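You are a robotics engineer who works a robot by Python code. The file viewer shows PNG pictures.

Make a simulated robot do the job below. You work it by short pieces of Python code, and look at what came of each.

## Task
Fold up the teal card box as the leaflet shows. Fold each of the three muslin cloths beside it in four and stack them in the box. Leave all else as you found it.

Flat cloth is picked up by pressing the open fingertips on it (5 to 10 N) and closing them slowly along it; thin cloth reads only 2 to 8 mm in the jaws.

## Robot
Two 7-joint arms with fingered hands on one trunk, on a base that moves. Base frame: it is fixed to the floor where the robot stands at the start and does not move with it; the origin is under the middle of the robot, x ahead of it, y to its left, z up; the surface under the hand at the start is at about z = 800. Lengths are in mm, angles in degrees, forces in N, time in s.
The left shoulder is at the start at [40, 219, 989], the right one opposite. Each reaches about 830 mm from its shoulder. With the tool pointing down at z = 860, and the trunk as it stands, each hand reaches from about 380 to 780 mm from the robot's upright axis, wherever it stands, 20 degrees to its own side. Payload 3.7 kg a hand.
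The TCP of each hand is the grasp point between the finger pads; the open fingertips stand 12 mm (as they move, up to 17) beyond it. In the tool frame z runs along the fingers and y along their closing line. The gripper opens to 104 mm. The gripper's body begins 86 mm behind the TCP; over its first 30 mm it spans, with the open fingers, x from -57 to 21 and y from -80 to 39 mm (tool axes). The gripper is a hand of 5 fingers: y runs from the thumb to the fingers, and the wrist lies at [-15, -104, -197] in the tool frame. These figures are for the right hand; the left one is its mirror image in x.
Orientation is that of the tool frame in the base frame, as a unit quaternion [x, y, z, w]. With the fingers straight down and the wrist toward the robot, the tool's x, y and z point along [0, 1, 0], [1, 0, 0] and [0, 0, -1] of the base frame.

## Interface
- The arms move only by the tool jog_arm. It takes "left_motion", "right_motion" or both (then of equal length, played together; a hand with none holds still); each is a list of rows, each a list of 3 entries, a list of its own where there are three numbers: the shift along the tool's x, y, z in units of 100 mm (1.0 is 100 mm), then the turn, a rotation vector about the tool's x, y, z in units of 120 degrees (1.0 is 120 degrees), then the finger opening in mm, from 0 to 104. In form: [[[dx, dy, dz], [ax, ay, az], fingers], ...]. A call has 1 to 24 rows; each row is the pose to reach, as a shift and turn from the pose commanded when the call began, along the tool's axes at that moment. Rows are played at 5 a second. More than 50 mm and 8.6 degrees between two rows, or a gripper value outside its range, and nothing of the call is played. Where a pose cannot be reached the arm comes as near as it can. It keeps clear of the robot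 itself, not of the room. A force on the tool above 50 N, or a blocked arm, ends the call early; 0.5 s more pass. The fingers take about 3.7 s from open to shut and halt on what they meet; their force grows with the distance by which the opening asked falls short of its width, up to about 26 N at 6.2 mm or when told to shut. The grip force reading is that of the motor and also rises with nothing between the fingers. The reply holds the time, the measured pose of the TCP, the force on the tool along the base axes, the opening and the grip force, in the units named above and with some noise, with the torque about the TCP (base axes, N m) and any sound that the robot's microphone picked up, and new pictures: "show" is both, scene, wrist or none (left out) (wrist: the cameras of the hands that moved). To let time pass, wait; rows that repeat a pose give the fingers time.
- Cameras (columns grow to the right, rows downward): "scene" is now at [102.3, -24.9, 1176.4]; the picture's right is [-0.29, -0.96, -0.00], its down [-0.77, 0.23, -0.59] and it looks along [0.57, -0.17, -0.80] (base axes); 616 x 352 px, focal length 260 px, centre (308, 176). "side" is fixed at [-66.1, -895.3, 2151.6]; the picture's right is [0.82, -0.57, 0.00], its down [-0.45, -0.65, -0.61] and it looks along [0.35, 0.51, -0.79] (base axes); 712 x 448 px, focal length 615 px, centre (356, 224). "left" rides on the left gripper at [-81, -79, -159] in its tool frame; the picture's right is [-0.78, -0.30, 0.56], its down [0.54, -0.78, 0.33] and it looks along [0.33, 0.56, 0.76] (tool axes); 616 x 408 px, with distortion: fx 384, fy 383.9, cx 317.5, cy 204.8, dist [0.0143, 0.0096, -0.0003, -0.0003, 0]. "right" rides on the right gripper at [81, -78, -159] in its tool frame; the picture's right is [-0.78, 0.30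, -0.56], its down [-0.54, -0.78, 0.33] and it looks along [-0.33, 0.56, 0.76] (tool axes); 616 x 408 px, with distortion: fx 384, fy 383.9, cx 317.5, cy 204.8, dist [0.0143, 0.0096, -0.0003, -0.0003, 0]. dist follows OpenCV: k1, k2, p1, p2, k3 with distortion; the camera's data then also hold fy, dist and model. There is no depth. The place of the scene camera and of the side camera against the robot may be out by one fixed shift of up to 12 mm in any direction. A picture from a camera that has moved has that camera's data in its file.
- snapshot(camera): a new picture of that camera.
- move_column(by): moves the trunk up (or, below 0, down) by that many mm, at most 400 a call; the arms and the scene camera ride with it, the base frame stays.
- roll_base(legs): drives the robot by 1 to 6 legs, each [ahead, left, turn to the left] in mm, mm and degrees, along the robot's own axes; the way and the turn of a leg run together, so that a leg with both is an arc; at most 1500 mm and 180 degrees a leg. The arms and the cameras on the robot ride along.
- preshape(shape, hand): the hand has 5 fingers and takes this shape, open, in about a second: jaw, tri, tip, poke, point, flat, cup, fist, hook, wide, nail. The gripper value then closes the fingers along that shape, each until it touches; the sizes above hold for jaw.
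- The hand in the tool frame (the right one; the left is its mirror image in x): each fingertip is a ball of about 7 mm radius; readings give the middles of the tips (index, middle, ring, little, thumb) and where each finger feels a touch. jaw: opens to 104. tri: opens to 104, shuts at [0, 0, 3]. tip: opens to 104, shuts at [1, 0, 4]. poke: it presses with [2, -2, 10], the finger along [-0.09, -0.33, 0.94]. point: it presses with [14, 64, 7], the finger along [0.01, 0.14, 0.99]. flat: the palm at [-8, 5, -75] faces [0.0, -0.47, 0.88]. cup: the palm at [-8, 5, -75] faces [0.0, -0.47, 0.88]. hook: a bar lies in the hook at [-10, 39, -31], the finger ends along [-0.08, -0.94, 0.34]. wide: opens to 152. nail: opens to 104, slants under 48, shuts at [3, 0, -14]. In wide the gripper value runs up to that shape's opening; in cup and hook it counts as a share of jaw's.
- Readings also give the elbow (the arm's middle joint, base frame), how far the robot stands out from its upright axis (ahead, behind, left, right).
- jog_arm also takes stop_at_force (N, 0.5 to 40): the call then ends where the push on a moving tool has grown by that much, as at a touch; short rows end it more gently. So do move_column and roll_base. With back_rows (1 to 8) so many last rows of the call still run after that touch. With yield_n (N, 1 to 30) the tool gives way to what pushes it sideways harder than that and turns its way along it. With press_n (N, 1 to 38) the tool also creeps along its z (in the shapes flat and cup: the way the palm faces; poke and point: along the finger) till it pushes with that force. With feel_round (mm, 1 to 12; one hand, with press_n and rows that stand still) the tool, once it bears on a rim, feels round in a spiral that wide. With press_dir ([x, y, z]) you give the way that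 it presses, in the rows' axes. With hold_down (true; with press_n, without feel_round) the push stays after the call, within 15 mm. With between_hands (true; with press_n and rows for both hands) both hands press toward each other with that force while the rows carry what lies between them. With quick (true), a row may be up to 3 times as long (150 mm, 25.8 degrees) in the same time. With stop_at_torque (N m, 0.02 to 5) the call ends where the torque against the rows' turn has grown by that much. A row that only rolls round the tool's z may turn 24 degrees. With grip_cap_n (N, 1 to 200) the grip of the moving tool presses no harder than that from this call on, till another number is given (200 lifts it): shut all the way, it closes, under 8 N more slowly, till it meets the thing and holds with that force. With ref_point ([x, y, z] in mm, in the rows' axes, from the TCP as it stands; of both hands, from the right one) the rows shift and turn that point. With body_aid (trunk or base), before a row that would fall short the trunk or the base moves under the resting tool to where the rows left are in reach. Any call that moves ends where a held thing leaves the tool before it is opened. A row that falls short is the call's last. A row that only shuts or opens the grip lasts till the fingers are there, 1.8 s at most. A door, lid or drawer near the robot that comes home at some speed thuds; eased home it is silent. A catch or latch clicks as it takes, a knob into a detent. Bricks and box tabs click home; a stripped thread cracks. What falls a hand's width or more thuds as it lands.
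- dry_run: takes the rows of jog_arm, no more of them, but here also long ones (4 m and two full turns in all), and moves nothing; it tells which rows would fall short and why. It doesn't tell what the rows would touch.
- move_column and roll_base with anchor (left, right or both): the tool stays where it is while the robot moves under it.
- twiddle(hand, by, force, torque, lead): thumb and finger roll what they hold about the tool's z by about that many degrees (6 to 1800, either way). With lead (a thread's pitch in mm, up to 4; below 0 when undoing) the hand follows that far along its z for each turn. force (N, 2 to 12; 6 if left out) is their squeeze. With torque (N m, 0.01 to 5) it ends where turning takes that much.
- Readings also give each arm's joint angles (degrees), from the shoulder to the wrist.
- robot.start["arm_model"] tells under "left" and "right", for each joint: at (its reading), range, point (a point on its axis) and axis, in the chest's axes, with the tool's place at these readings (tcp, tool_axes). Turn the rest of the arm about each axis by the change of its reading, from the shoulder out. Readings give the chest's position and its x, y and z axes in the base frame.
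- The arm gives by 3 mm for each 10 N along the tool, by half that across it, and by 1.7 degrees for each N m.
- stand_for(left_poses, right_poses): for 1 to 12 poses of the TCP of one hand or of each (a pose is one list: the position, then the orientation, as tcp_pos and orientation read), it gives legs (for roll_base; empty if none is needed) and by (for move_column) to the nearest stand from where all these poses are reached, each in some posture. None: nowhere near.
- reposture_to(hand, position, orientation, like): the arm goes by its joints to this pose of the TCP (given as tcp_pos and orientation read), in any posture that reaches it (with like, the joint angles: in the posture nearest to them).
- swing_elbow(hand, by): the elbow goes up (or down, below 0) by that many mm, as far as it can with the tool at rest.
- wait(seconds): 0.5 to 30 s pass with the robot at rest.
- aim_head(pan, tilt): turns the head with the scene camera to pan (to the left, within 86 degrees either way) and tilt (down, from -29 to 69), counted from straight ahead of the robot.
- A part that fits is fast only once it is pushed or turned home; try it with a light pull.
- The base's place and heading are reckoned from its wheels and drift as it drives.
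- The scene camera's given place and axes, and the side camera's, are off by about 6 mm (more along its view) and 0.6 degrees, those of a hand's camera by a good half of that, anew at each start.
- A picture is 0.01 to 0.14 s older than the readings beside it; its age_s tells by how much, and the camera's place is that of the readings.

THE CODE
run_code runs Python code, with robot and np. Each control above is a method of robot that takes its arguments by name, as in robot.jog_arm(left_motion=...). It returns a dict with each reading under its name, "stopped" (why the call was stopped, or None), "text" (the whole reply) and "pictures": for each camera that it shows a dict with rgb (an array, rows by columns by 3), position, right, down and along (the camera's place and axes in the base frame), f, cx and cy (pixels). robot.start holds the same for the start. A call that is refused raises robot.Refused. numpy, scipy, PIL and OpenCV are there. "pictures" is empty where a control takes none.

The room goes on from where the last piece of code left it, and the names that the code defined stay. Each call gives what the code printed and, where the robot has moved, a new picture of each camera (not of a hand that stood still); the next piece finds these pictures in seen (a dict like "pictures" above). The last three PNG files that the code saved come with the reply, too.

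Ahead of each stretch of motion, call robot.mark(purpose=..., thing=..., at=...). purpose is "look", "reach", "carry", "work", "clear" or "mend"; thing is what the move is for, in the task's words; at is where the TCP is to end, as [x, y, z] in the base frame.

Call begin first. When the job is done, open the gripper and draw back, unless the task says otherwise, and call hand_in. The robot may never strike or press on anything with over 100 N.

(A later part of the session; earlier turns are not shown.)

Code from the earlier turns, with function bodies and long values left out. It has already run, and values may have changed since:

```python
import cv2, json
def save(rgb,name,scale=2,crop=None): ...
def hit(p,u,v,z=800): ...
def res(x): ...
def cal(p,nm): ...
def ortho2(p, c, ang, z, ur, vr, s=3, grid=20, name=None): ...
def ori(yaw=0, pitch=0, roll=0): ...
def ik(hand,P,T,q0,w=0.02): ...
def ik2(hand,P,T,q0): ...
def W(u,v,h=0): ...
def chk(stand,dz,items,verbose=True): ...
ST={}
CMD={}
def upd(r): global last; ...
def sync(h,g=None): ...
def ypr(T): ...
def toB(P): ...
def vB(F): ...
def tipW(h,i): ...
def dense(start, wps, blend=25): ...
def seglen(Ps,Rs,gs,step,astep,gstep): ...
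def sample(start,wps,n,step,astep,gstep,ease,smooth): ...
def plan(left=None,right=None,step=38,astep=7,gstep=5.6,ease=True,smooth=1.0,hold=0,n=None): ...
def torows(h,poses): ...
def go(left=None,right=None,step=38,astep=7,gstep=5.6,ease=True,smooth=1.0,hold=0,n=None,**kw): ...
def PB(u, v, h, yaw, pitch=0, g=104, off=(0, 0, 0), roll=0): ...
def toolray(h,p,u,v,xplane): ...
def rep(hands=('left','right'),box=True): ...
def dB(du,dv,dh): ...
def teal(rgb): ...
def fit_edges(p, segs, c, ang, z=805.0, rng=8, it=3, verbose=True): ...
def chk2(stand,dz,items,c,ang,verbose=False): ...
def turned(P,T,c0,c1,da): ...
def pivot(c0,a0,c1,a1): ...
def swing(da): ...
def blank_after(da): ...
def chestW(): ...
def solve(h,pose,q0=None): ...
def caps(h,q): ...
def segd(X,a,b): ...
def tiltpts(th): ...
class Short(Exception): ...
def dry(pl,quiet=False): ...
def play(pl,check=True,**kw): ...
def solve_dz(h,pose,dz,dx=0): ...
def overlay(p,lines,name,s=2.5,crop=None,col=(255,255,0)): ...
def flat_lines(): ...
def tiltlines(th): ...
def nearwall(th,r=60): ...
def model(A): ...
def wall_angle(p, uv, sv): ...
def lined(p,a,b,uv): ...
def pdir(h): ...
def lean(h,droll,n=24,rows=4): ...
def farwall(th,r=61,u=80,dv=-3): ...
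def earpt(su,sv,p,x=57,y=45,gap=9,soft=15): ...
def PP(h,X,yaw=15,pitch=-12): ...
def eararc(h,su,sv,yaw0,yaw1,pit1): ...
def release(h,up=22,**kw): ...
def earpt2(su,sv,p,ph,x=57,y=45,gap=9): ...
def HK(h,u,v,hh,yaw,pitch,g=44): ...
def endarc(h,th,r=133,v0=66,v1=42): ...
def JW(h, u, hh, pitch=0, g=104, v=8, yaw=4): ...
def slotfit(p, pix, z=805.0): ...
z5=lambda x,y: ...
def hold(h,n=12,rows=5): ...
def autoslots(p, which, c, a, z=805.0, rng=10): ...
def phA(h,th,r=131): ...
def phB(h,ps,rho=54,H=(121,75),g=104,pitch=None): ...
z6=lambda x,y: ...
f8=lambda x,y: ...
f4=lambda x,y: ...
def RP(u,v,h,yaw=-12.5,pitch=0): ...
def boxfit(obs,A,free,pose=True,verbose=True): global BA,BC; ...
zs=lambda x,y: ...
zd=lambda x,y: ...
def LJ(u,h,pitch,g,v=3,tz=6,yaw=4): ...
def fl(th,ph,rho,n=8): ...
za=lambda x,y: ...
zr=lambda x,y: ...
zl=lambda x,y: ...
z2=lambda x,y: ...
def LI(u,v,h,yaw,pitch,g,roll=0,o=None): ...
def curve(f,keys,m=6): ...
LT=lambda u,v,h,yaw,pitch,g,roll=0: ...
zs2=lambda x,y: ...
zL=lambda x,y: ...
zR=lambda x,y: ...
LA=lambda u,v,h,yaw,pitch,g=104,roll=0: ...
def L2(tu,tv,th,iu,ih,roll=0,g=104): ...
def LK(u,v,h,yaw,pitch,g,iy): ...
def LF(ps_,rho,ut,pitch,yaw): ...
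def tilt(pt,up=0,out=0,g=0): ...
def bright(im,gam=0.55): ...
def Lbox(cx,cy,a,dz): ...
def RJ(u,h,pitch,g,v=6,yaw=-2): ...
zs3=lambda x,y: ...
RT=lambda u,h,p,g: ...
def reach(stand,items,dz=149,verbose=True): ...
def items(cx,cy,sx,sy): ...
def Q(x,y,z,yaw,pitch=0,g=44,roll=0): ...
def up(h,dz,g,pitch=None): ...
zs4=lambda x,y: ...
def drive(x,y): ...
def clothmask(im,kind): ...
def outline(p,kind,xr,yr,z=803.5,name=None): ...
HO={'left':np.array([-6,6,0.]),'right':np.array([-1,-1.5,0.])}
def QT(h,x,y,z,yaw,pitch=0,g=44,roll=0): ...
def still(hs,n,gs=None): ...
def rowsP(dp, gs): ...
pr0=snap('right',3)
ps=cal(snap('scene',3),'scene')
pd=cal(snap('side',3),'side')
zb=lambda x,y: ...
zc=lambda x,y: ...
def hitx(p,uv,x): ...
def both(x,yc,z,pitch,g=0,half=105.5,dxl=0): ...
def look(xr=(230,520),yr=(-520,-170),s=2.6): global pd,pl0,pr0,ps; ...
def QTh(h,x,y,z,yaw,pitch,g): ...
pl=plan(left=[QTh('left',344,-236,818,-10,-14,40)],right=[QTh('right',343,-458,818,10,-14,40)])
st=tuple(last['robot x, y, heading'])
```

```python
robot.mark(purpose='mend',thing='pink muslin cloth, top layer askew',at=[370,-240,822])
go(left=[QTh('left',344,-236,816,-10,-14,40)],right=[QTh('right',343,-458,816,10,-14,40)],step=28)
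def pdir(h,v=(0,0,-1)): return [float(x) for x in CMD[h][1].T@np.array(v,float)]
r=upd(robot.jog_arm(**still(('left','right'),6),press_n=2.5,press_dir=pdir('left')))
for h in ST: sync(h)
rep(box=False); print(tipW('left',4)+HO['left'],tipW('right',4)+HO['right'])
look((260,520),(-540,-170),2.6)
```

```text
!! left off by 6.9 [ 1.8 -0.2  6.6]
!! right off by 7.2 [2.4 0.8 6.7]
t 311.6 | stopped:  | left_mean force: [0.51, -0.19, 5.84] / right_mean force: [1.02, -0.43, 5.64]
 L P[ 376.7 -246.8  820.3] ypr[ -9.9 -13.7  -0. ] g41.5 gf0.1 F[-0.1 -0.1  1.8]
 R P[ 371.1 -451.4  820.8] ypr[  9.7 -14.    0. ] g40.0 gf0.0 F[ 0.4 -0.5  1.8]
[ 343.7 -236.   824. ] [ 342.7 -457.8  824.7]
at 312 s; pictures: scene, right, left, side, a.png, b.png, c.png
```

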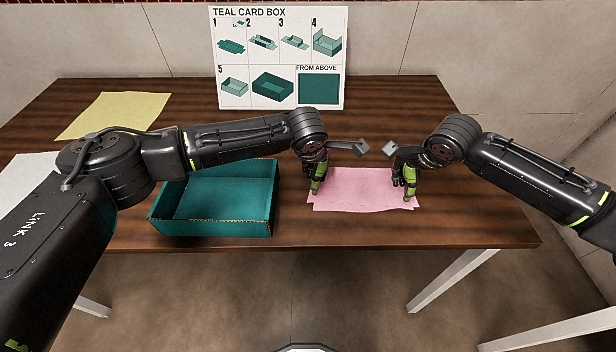

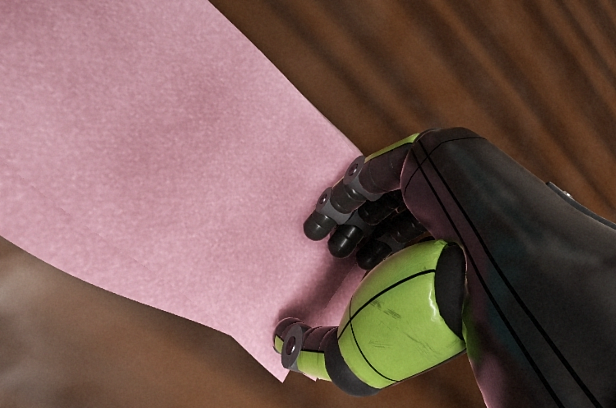

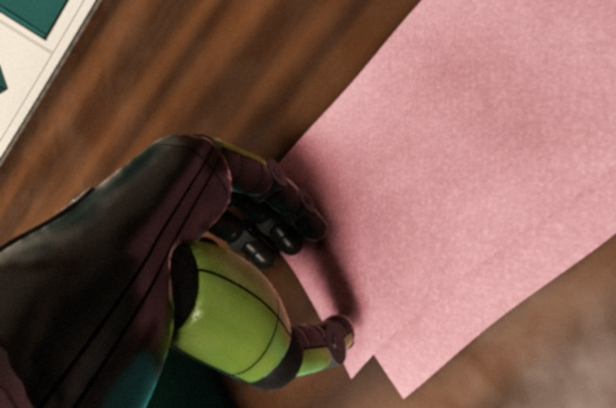

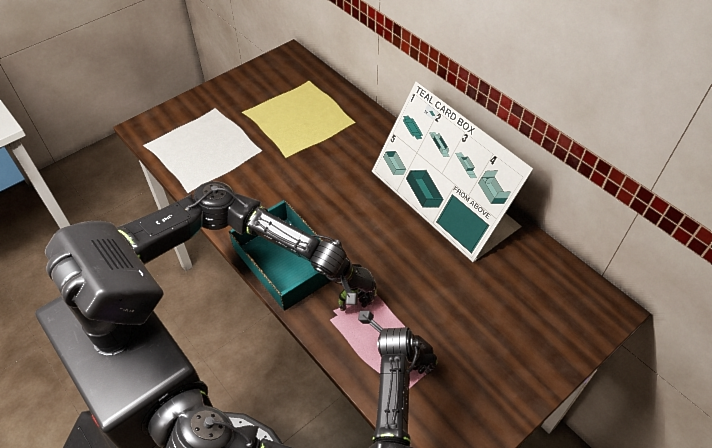

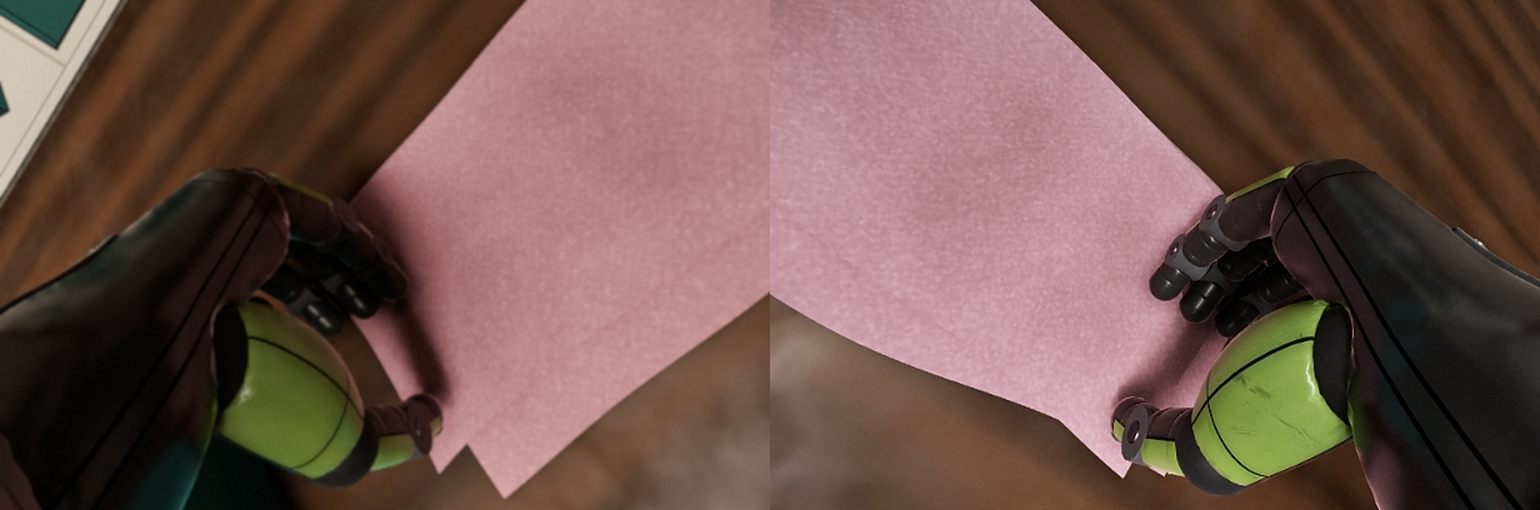

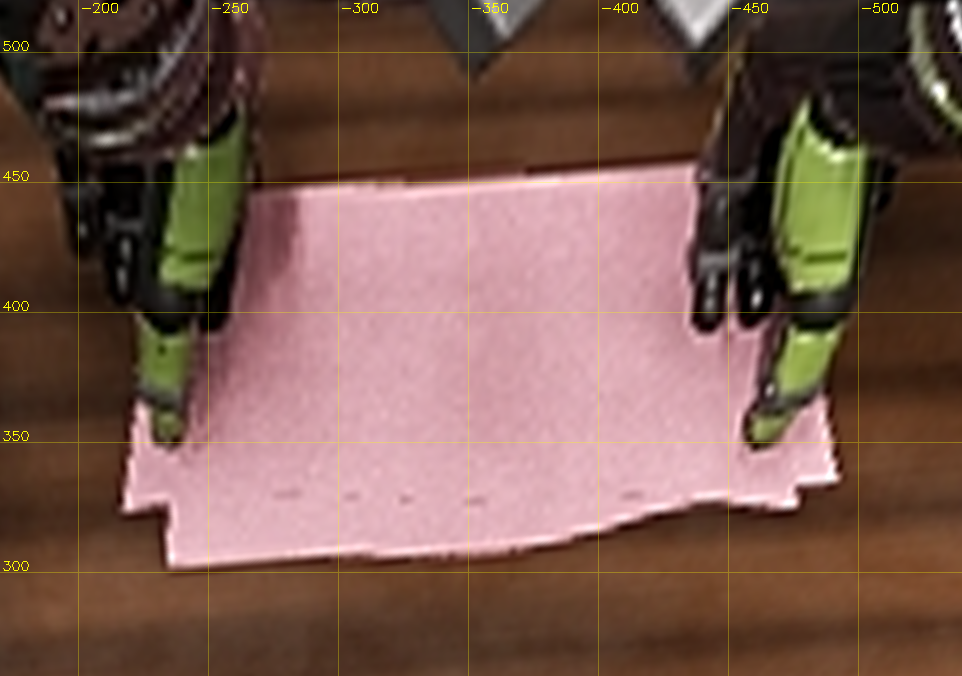

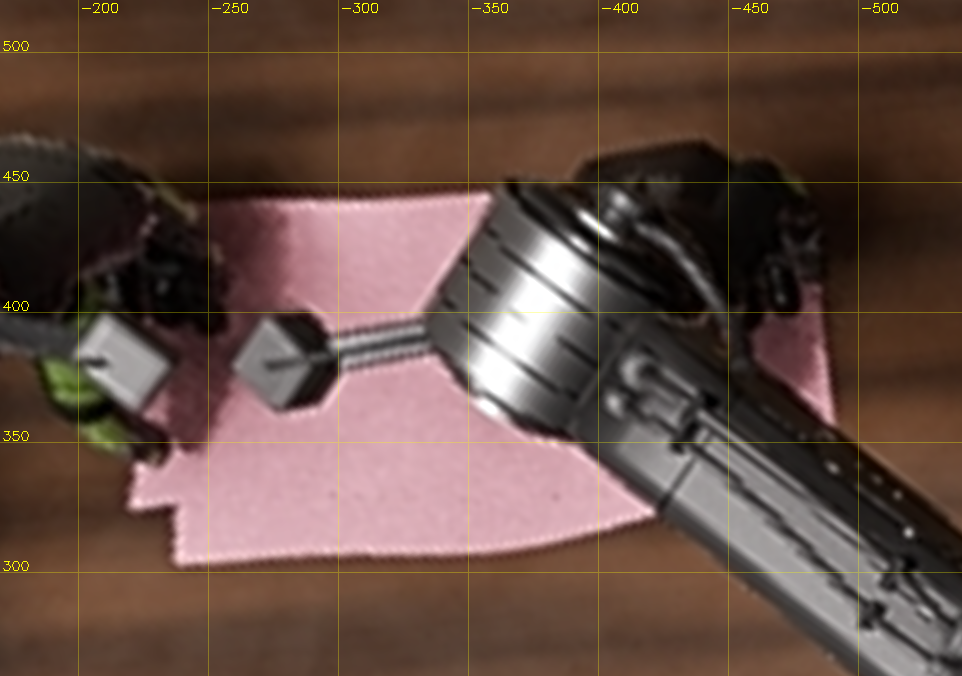

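```python
robot.mark(purpose='mend',thing='pink muslin cloth, top layer askew',at=[338,-255,818])
for h in ST: sync(h,40)
go(left=[QTh('left',334,-240,830,-10,-2,40),QTh('left',313,-250,826,-10,12,40),QTh('left',312,-250,815,-10,12,40)],
   right=[QTh('right',343,-458,830,10,-2,40),QTh('right',341,-459,826,10,12,40),QTh('right',341,-459,815,10,12,40)],step=16,smooth=0.4)
r=upd(robot.jog_arm(**still(('left','right'),5),press_n=3,press_dir=pdir('left')))
for h in ST: sync(h)
rep(box=False); print(tipW('left',4)+HO['left'],tipW('right',4)+HO['right'])
look((260,520),(-540,-170),2.6)
```

```text
t 314.7 | stopped:  | left_mean force: [-0.2, 0.33, 1.51] / left_touch: [-, -, -, -, [-3.9, -30.7, 12.0]] / right_mean force: [0.16, -0.83, 2.25]
 L P[ 343.2 -260.4  819.1] ypr[-9.9 11.9 -0.4] g39.1 gf0.0 F[-1.   0.5  4.9]
 R P[ 367.3 -453.2  821. ] ypr[10.2 12.   0.2] g39.8 gf0.1 F[ 0.3 -0.8  2.7]
[ 311.9 -249.2  810.5] [ 341.2 -459.4  812.8]
at 315 s; pictures: scene, right, left, side, a.png, b.png, c.png
```

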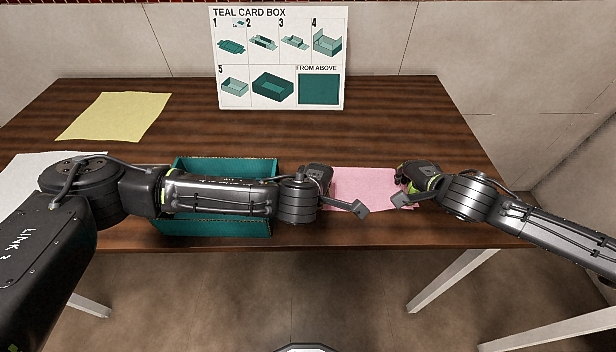

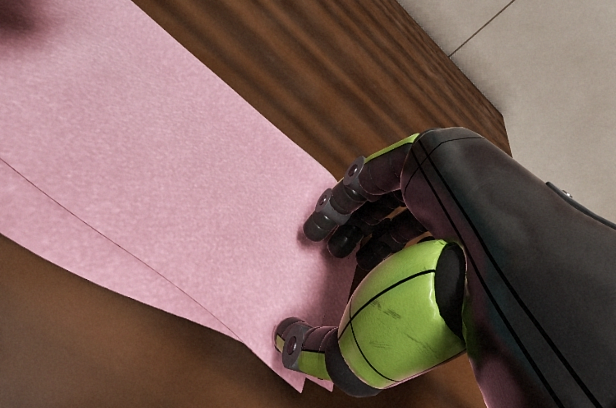

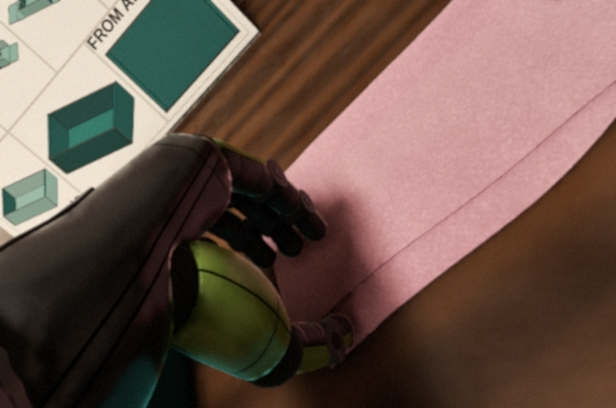

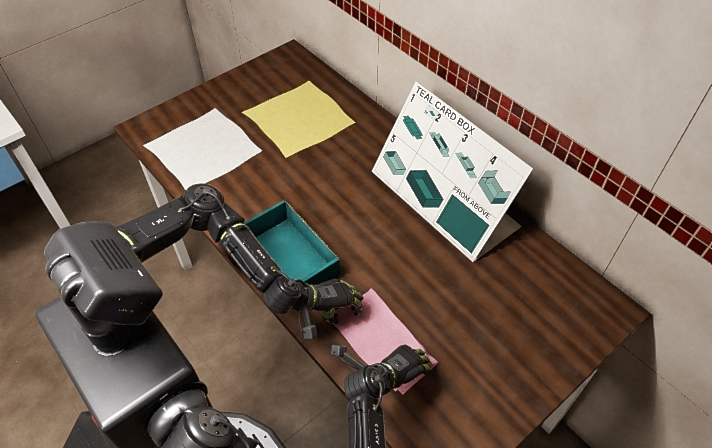

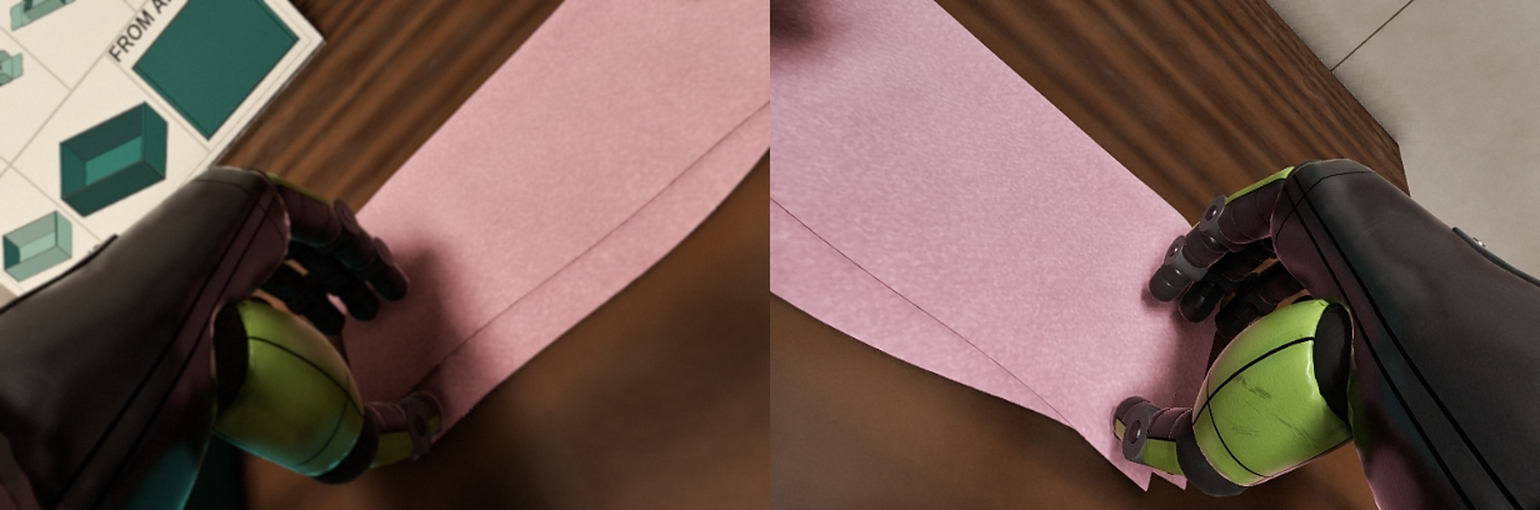

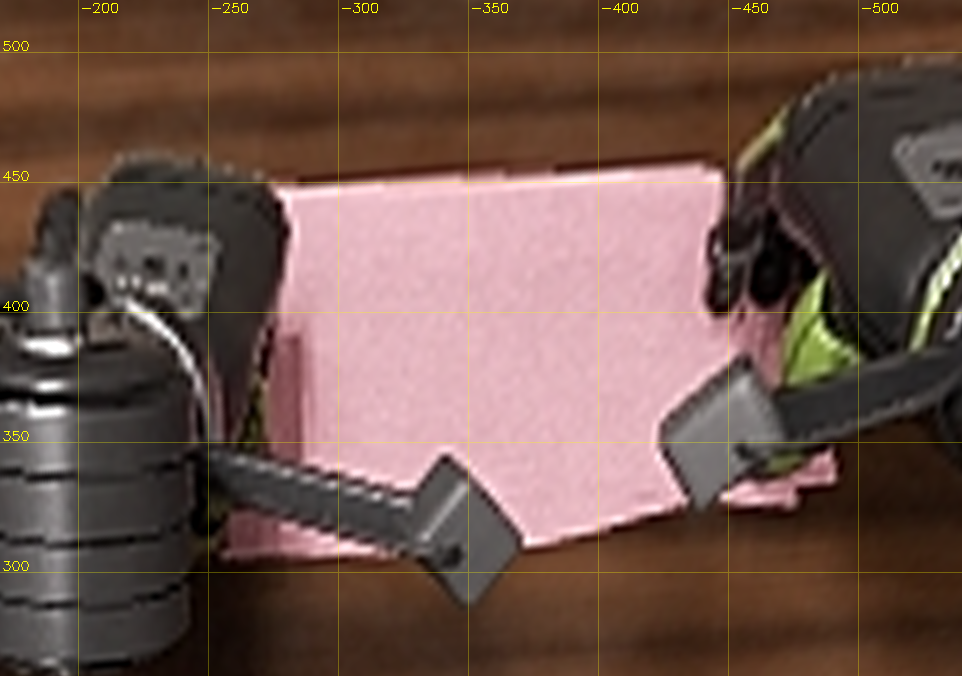

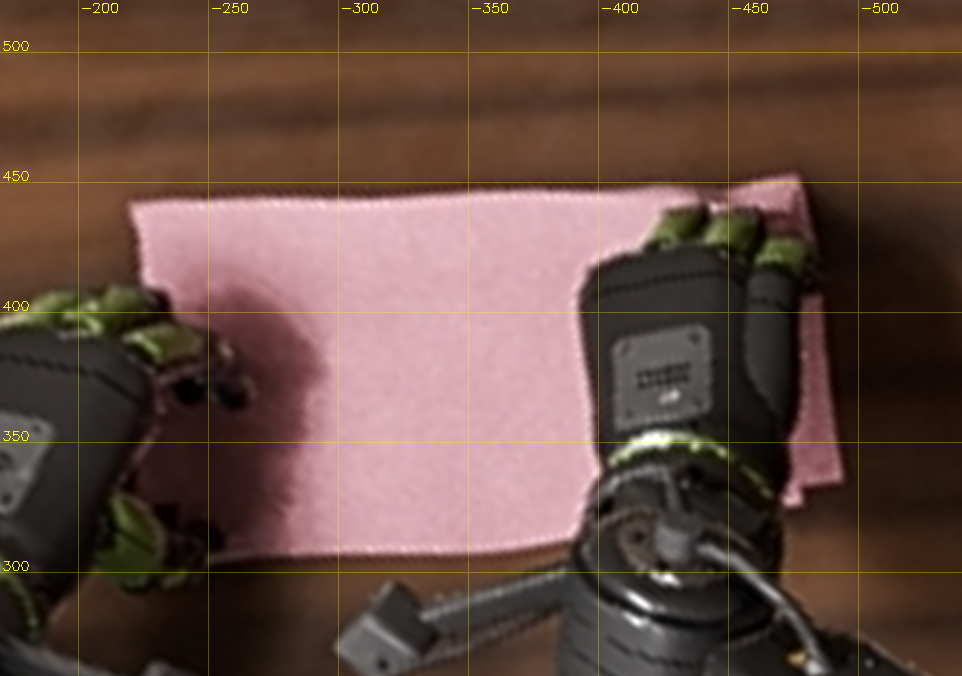

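```python
robot.mark(purpose='mend',thing='pink muslin cloth, top layer askew',at=[376,-469,821])
P,T,g=CMD['right']
rows=torows('right',[(P+np.array([9,-16,0])*t,T,40) for t in (.15,.4,.65,.88,1)])
r=upd(robot.jog_arm(right_motion=rows,press_n=2.5,press_dir=pdir('right')))
sync('right')
rep(box=False); print(tipW('left',4)+HO['left'],tipW('right',4)+HO['right'])
look((260,520),(-540,-170),2.6)
```

```text
t 316.1 | stopped:  | left_touch: [-, -, -, -, [-4.2, -31.2, 11.4]]
 L P[ 343.7 -260.   818.9] ypr[-9.9 11.9 -0.3] g40.1 gf0.0 F[-0.3  0.6  4.2]
 R P[ 376.3 -468.   821.8] ypr[10.2 11.9  0.2] g38.2 gf0.2 F[-0.1  0.5  2.3]
[ 310.6 -249.2  810.2] [ 348.9 -474.1  812.3]
at 316 s; pictures: scene, right, side, a.png, b.png, c.png
```

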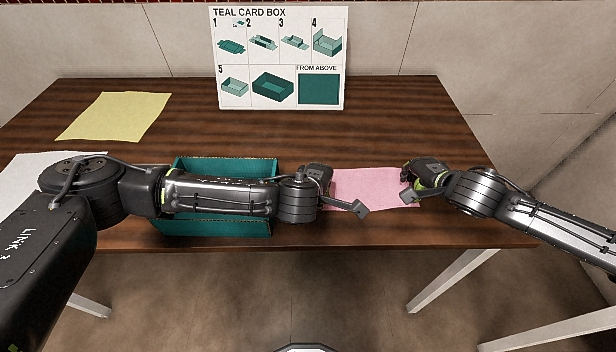

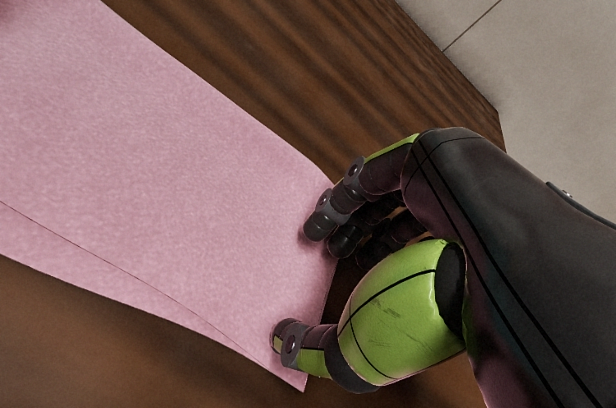

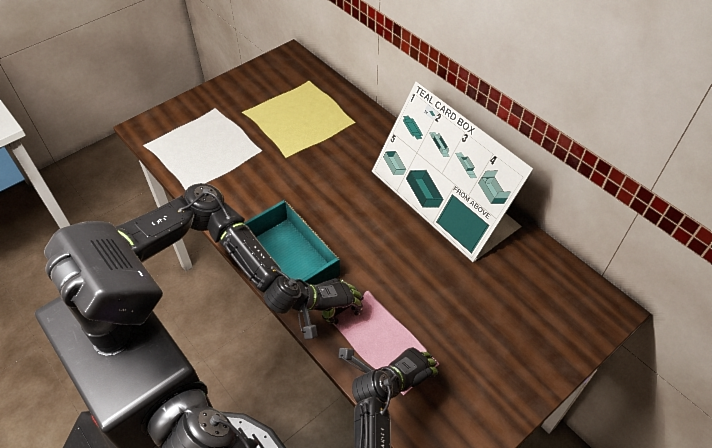

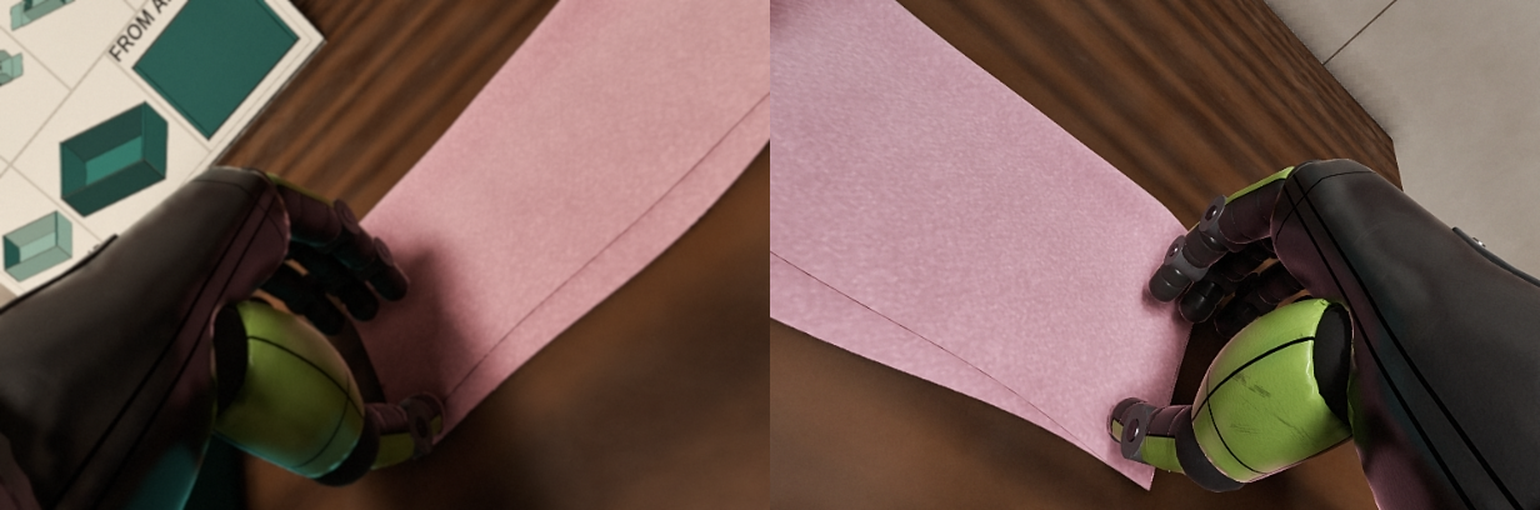

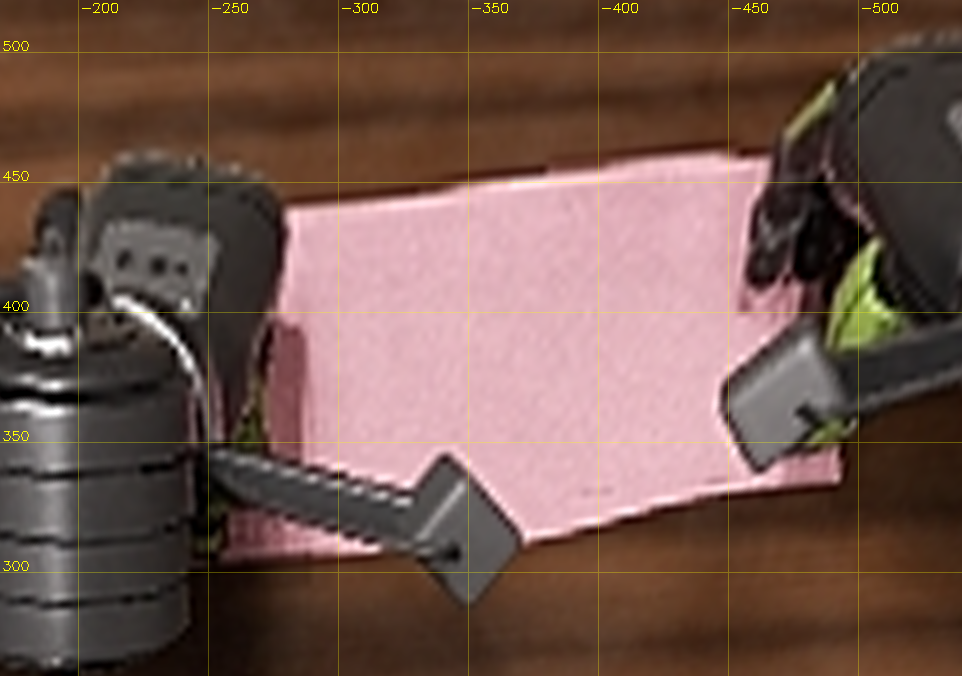

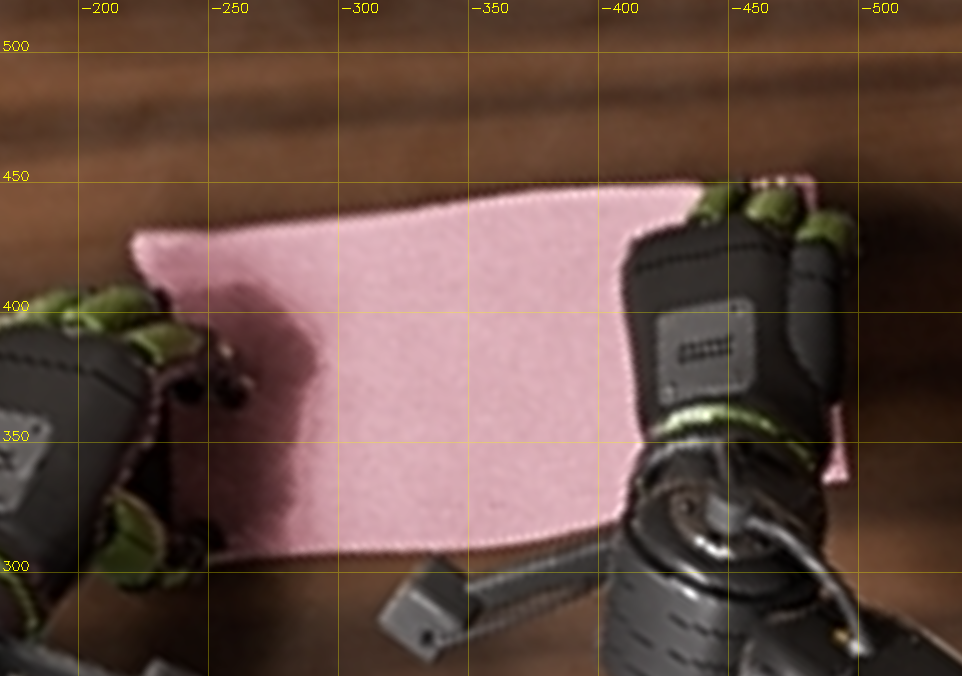

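```python
for h in ST: sync(h,40)
robot.mark(purpose='reach',thing='pink muslin cloth, middle of the doubled strip',at=[382,-362,870])
L=CMD['left'];R=CMD['right']
pl=plan(left=[(L[0]+[0,0,25],L[1],40),QT('left',335,-240,915,-8,10,40),QT('left',325,-130,965,-5,8,40)],
        right=[(R[0]+[0,0,25],R[1],40),QT('right',378,-440,875,40,8,40),QT('right',382,-362,870,97,0.6,40)])
print(len(pl['left'])); play(pl); rep(box=False)
look((260,520),(-540,-170),2.6)
```

```text
15
t 320.0 | stopped:  | 
 L P[ 331.1 -135.9  963. ] ypr[-5.2  8.1  0.4] g39.8 gf0.1 F[0.  0.3 0. ]
 R P[ 383.  -360.4  869.1] ypr[96.9  0.7 -0. ] g40.8 gf0.0 F[ 0.  -0.5  0. ]
at 320 s; pictures: scene, right, left, side, a.png, b.png, c.png
```

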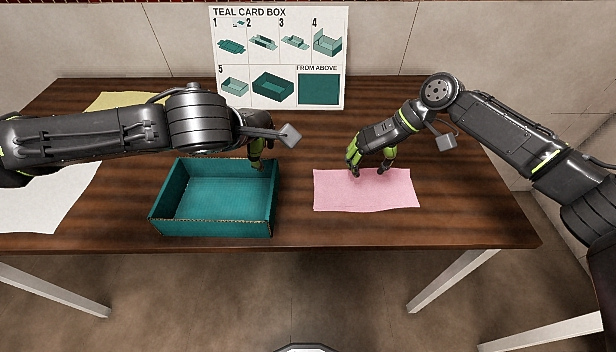

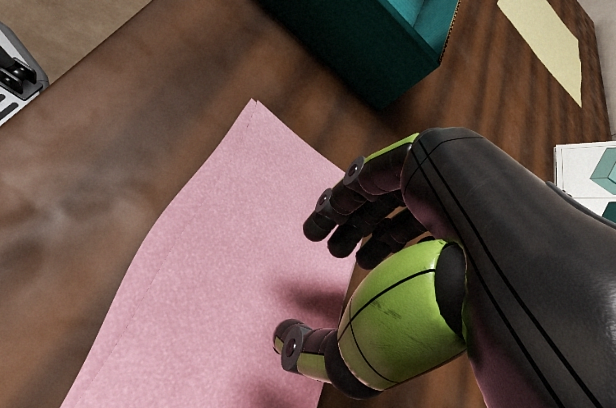

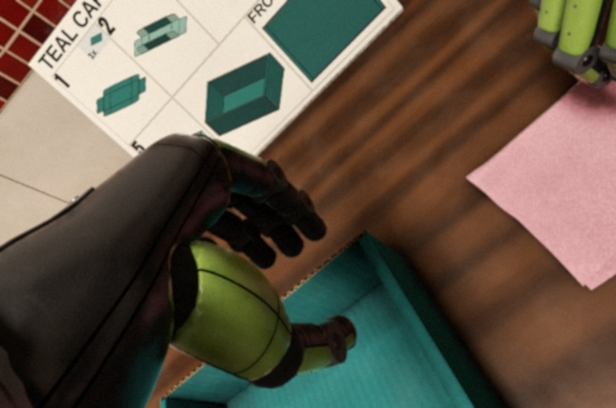

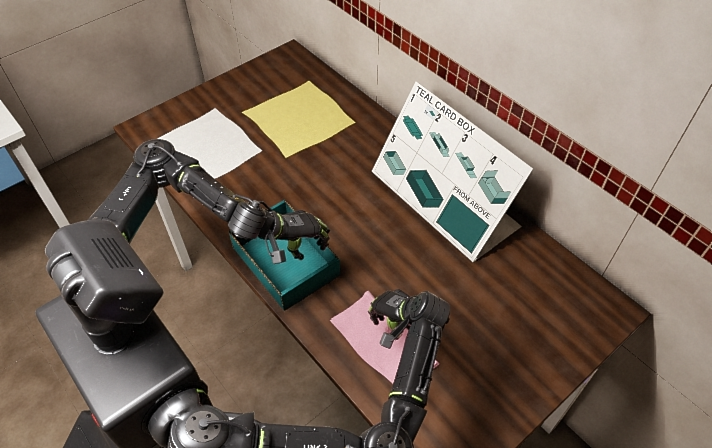

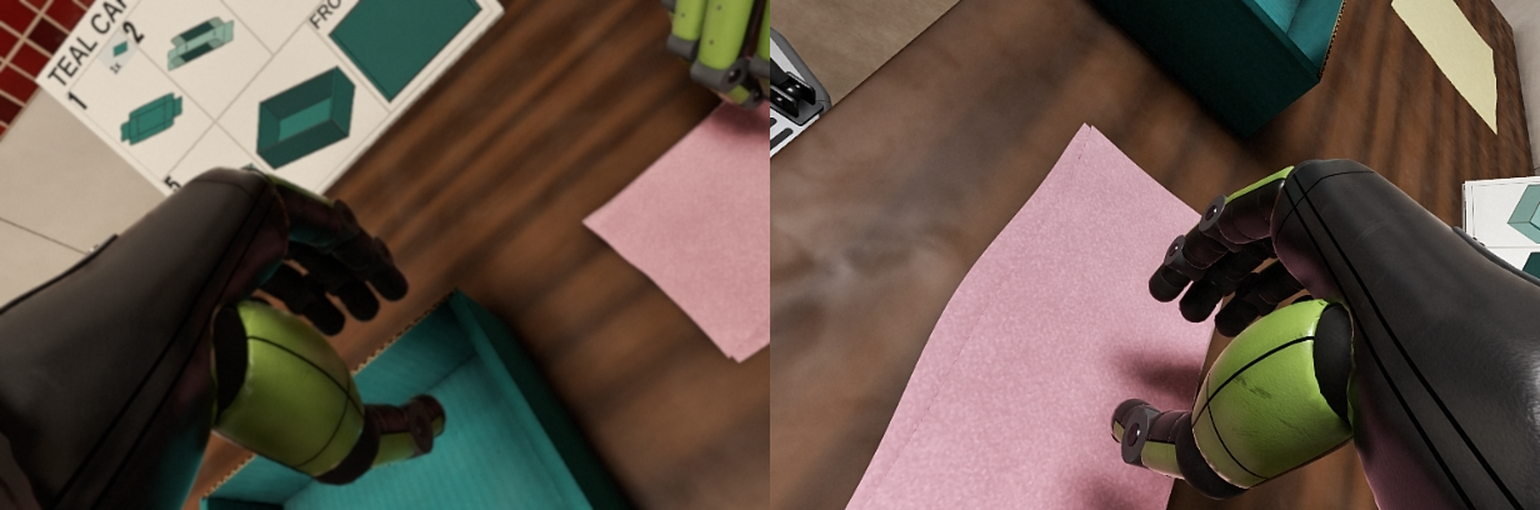

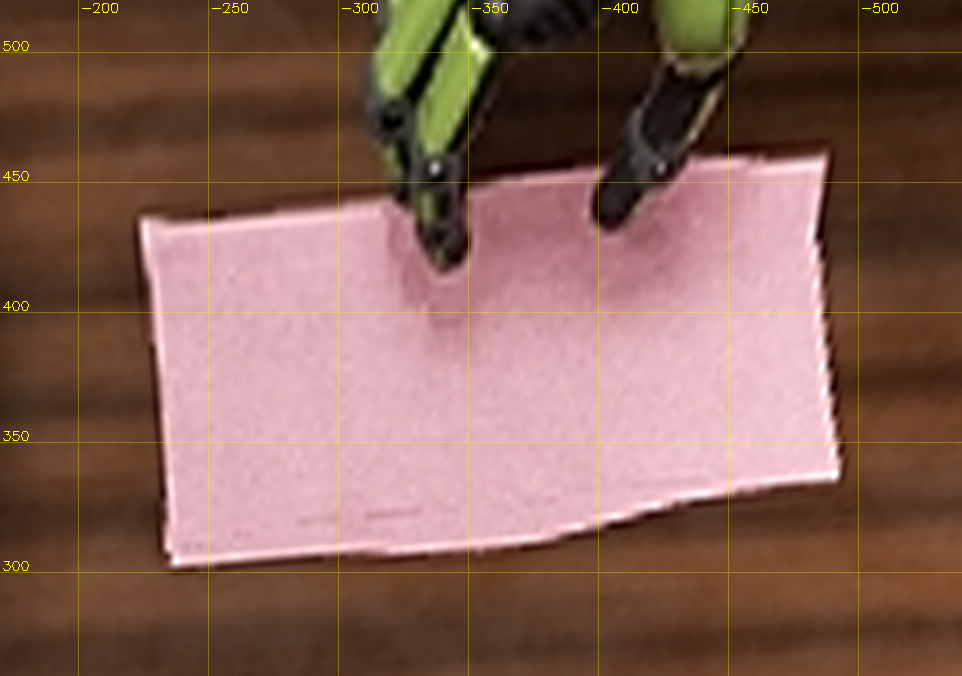

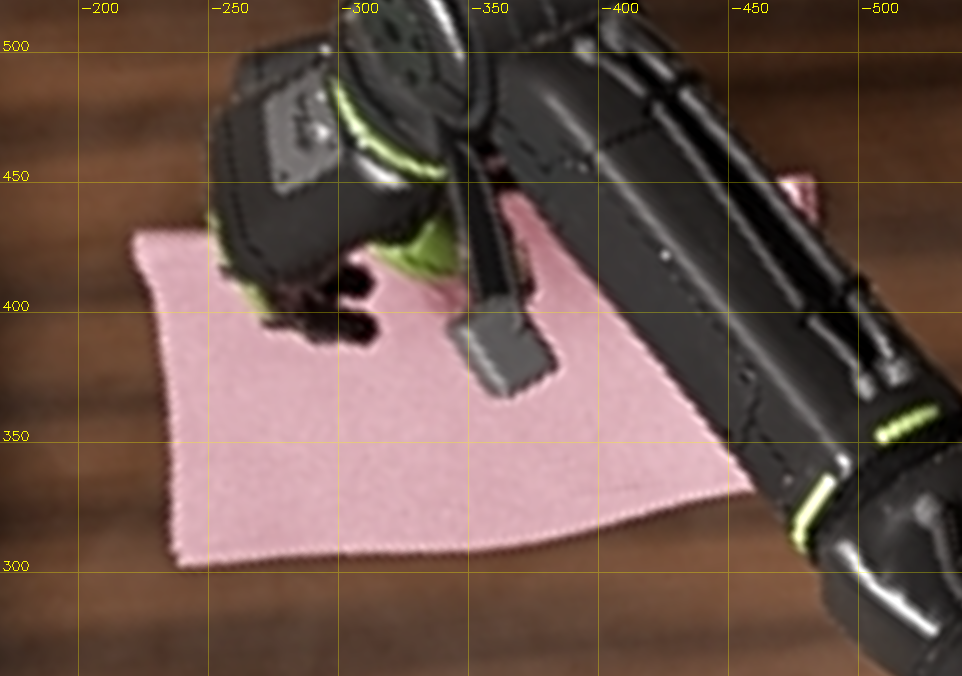

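```python
pc=cal(pr0,'right'); print(hit(pc,252,98,804), hit(pr0,252,98,804))
robot.mark(purpose='reach',thing='pink muslin cloth, middle of the doubled strip',at=[379,-358,815])
go(right=[QT('right',378.5,-359.5,821,96.3,0.6,40)],step=24)
r=upd(robot.jog_arm(**still(('right',),6),press_n=9)); sync('right'); rep(('right',),box=False)
print(tipW('right',0),tipW('right',1),tipW('right',4))
```

```text
[ 304.6 -230.2  804. ] [ 302.5 -232.2  804. ]
t 322.9 | stopped:  | left_mean force: [0.09, 0.16, -0.02] / right_mean force: [-0.52, -1.04, 6.36]
 R P[ 380.3 -357.2  814. ] ypr[96.3  0.9 -0.2] g40.5 gf0.1 F[-1.3 -1.6 10.1]
[ 372.1 -331.   810.6] [ 388.  -330.   810.3] [ 383.1 -384.8  811. ]
at 323 s; pictures: scene, right, side
```

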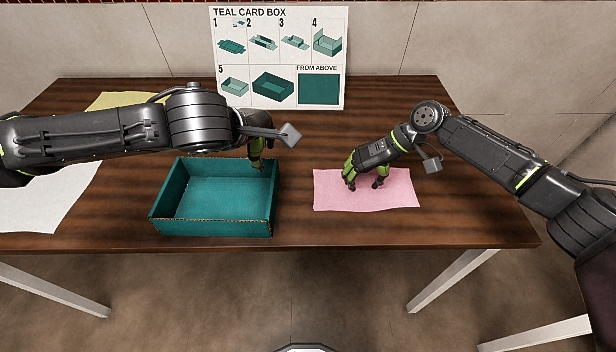

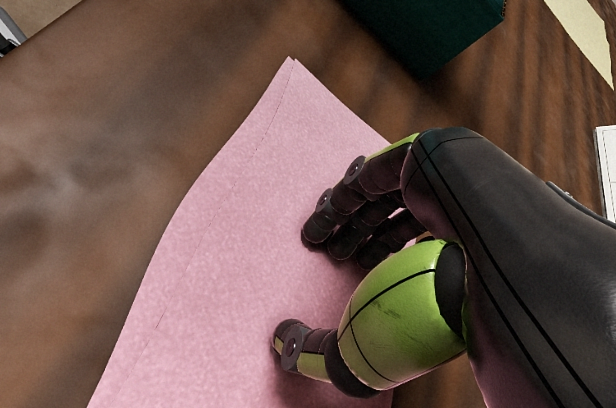

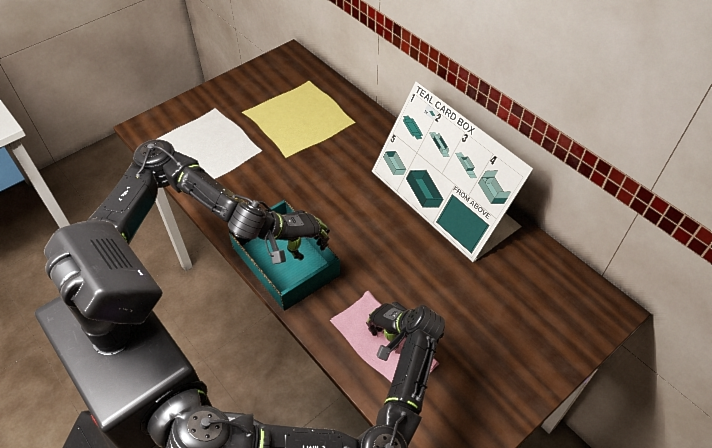

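```python
robot.mark(purpose='work',thing='pink muslin cloth, second fold',at=[380,-357,815])
r=upd(robot.jog_arm(**still(('right',),4,[0]*4),press_n=8)); sync('right',0); rep(('right',),box=False)
print(ST['right']['tips'])
look((260,520),(-540,-170),2.6)
```

```text
t 326.1 | stopped:  | left_mean force: [0.04, 0.17, -0.01] / right_mean force: [0.64, -1.45, 8.24]
 R P[ 381.  -357.8  814.4] ypr[96.1  0.6 -0.1] g0.0 gf26.1 F[ 0.4 -1.9  8.2]
[[  4.7   2.7   3.2]
 [-10.7   0.9   4.1]
 [-28.6  -0.3  -0.1]
 [-43.4   2.1 -12.1]
 [ -0.2 -12.2   3.3]]
at 326 s; pictures: scene, right, side, a.png, b.png, c.png
```

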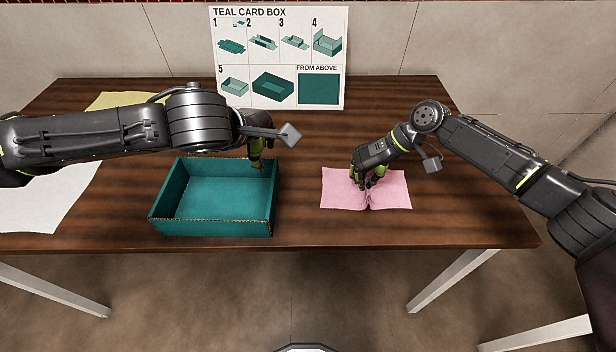

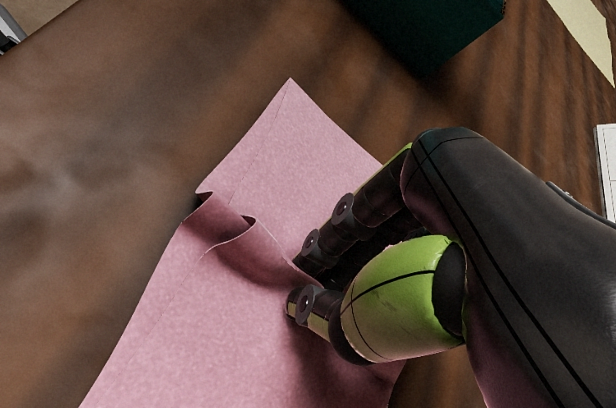

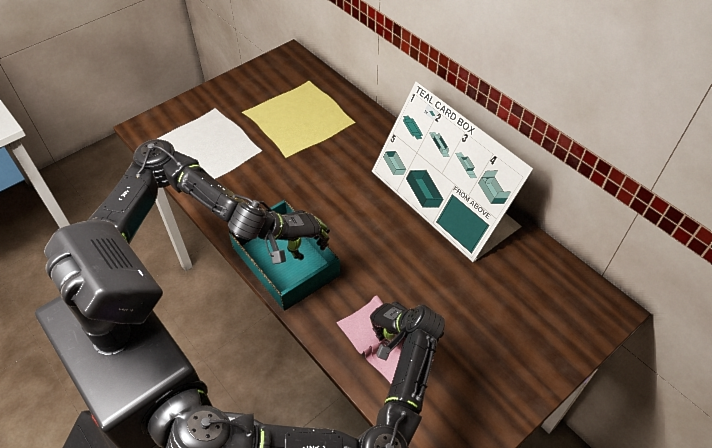

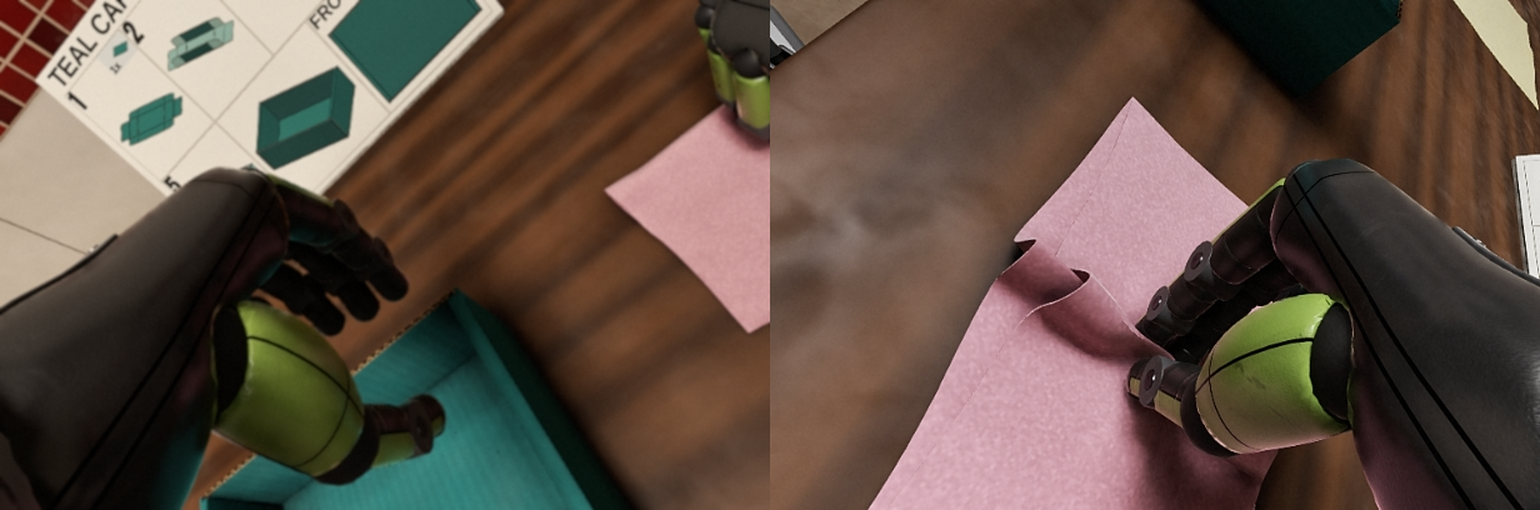

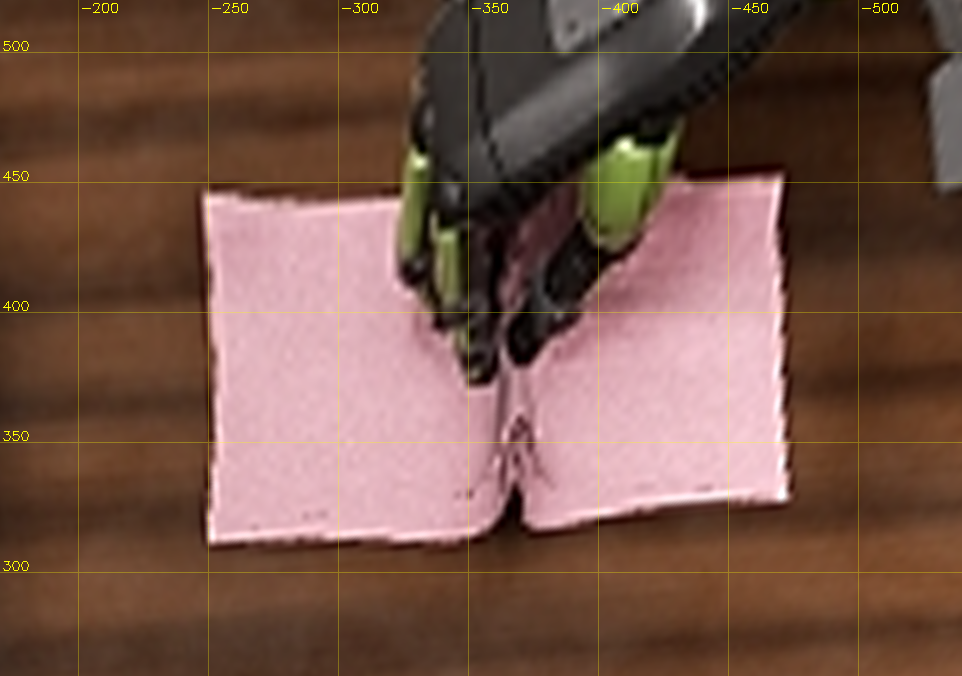

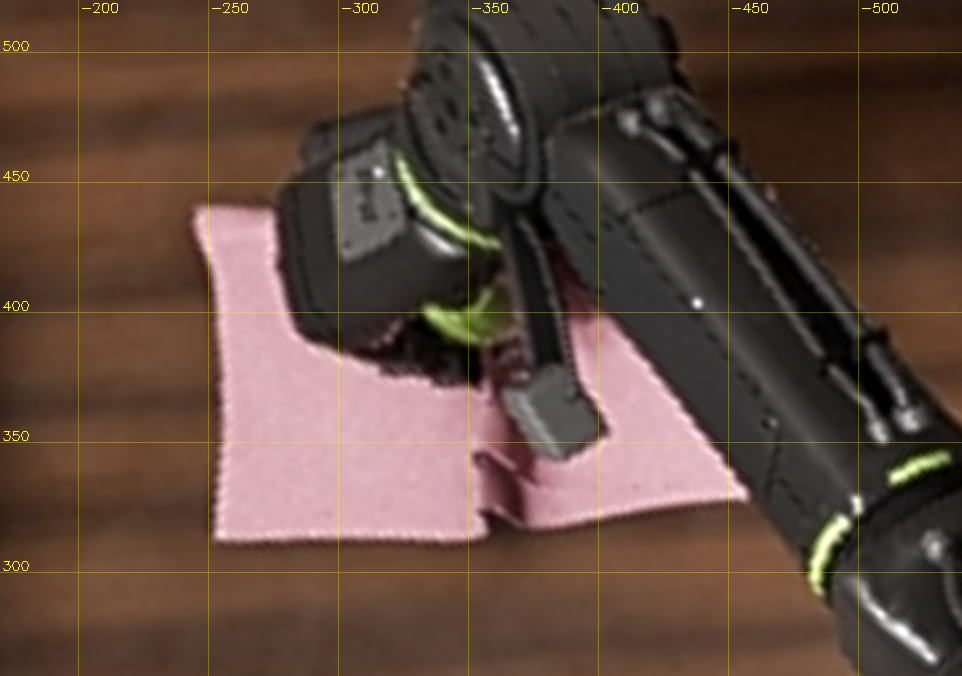

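```python
robot.mark(purpose='work',thing='pink muslin cloth, second fold',at=[381,-358,880])
P,T,g=CMD['right']
go(right=[(P+[0,0,70],T,0)],step=14)
sync('right',0); rep(('right',),box=False)
look((260,520),(-540,-170),2.6)
save(np.hstack([cv2.resize(ps['rgb'][100:240,270:470],None,fx=4,fy=4,interpolation=cv2.INTER_CUBIC),cv2.resize(pd['rgb'][270:410,300:460],None,fx=4,fy=4,interpolation=cv2.INTER_CUBIC)]),'b.png',1)
```

```text
!! right off by 4.5 [-1.2 -0.8 -4.3]
t 327.6 | stopped:  | 
 R P[ 379.8 -358.6  880.1] ypr[96.3  0.3 -0. ] g0.0 gf25.6 F[ 0.  -0.6 -0.2]
at 328 s; pictures: scene, right, side, a.png, c.png, b.png
```

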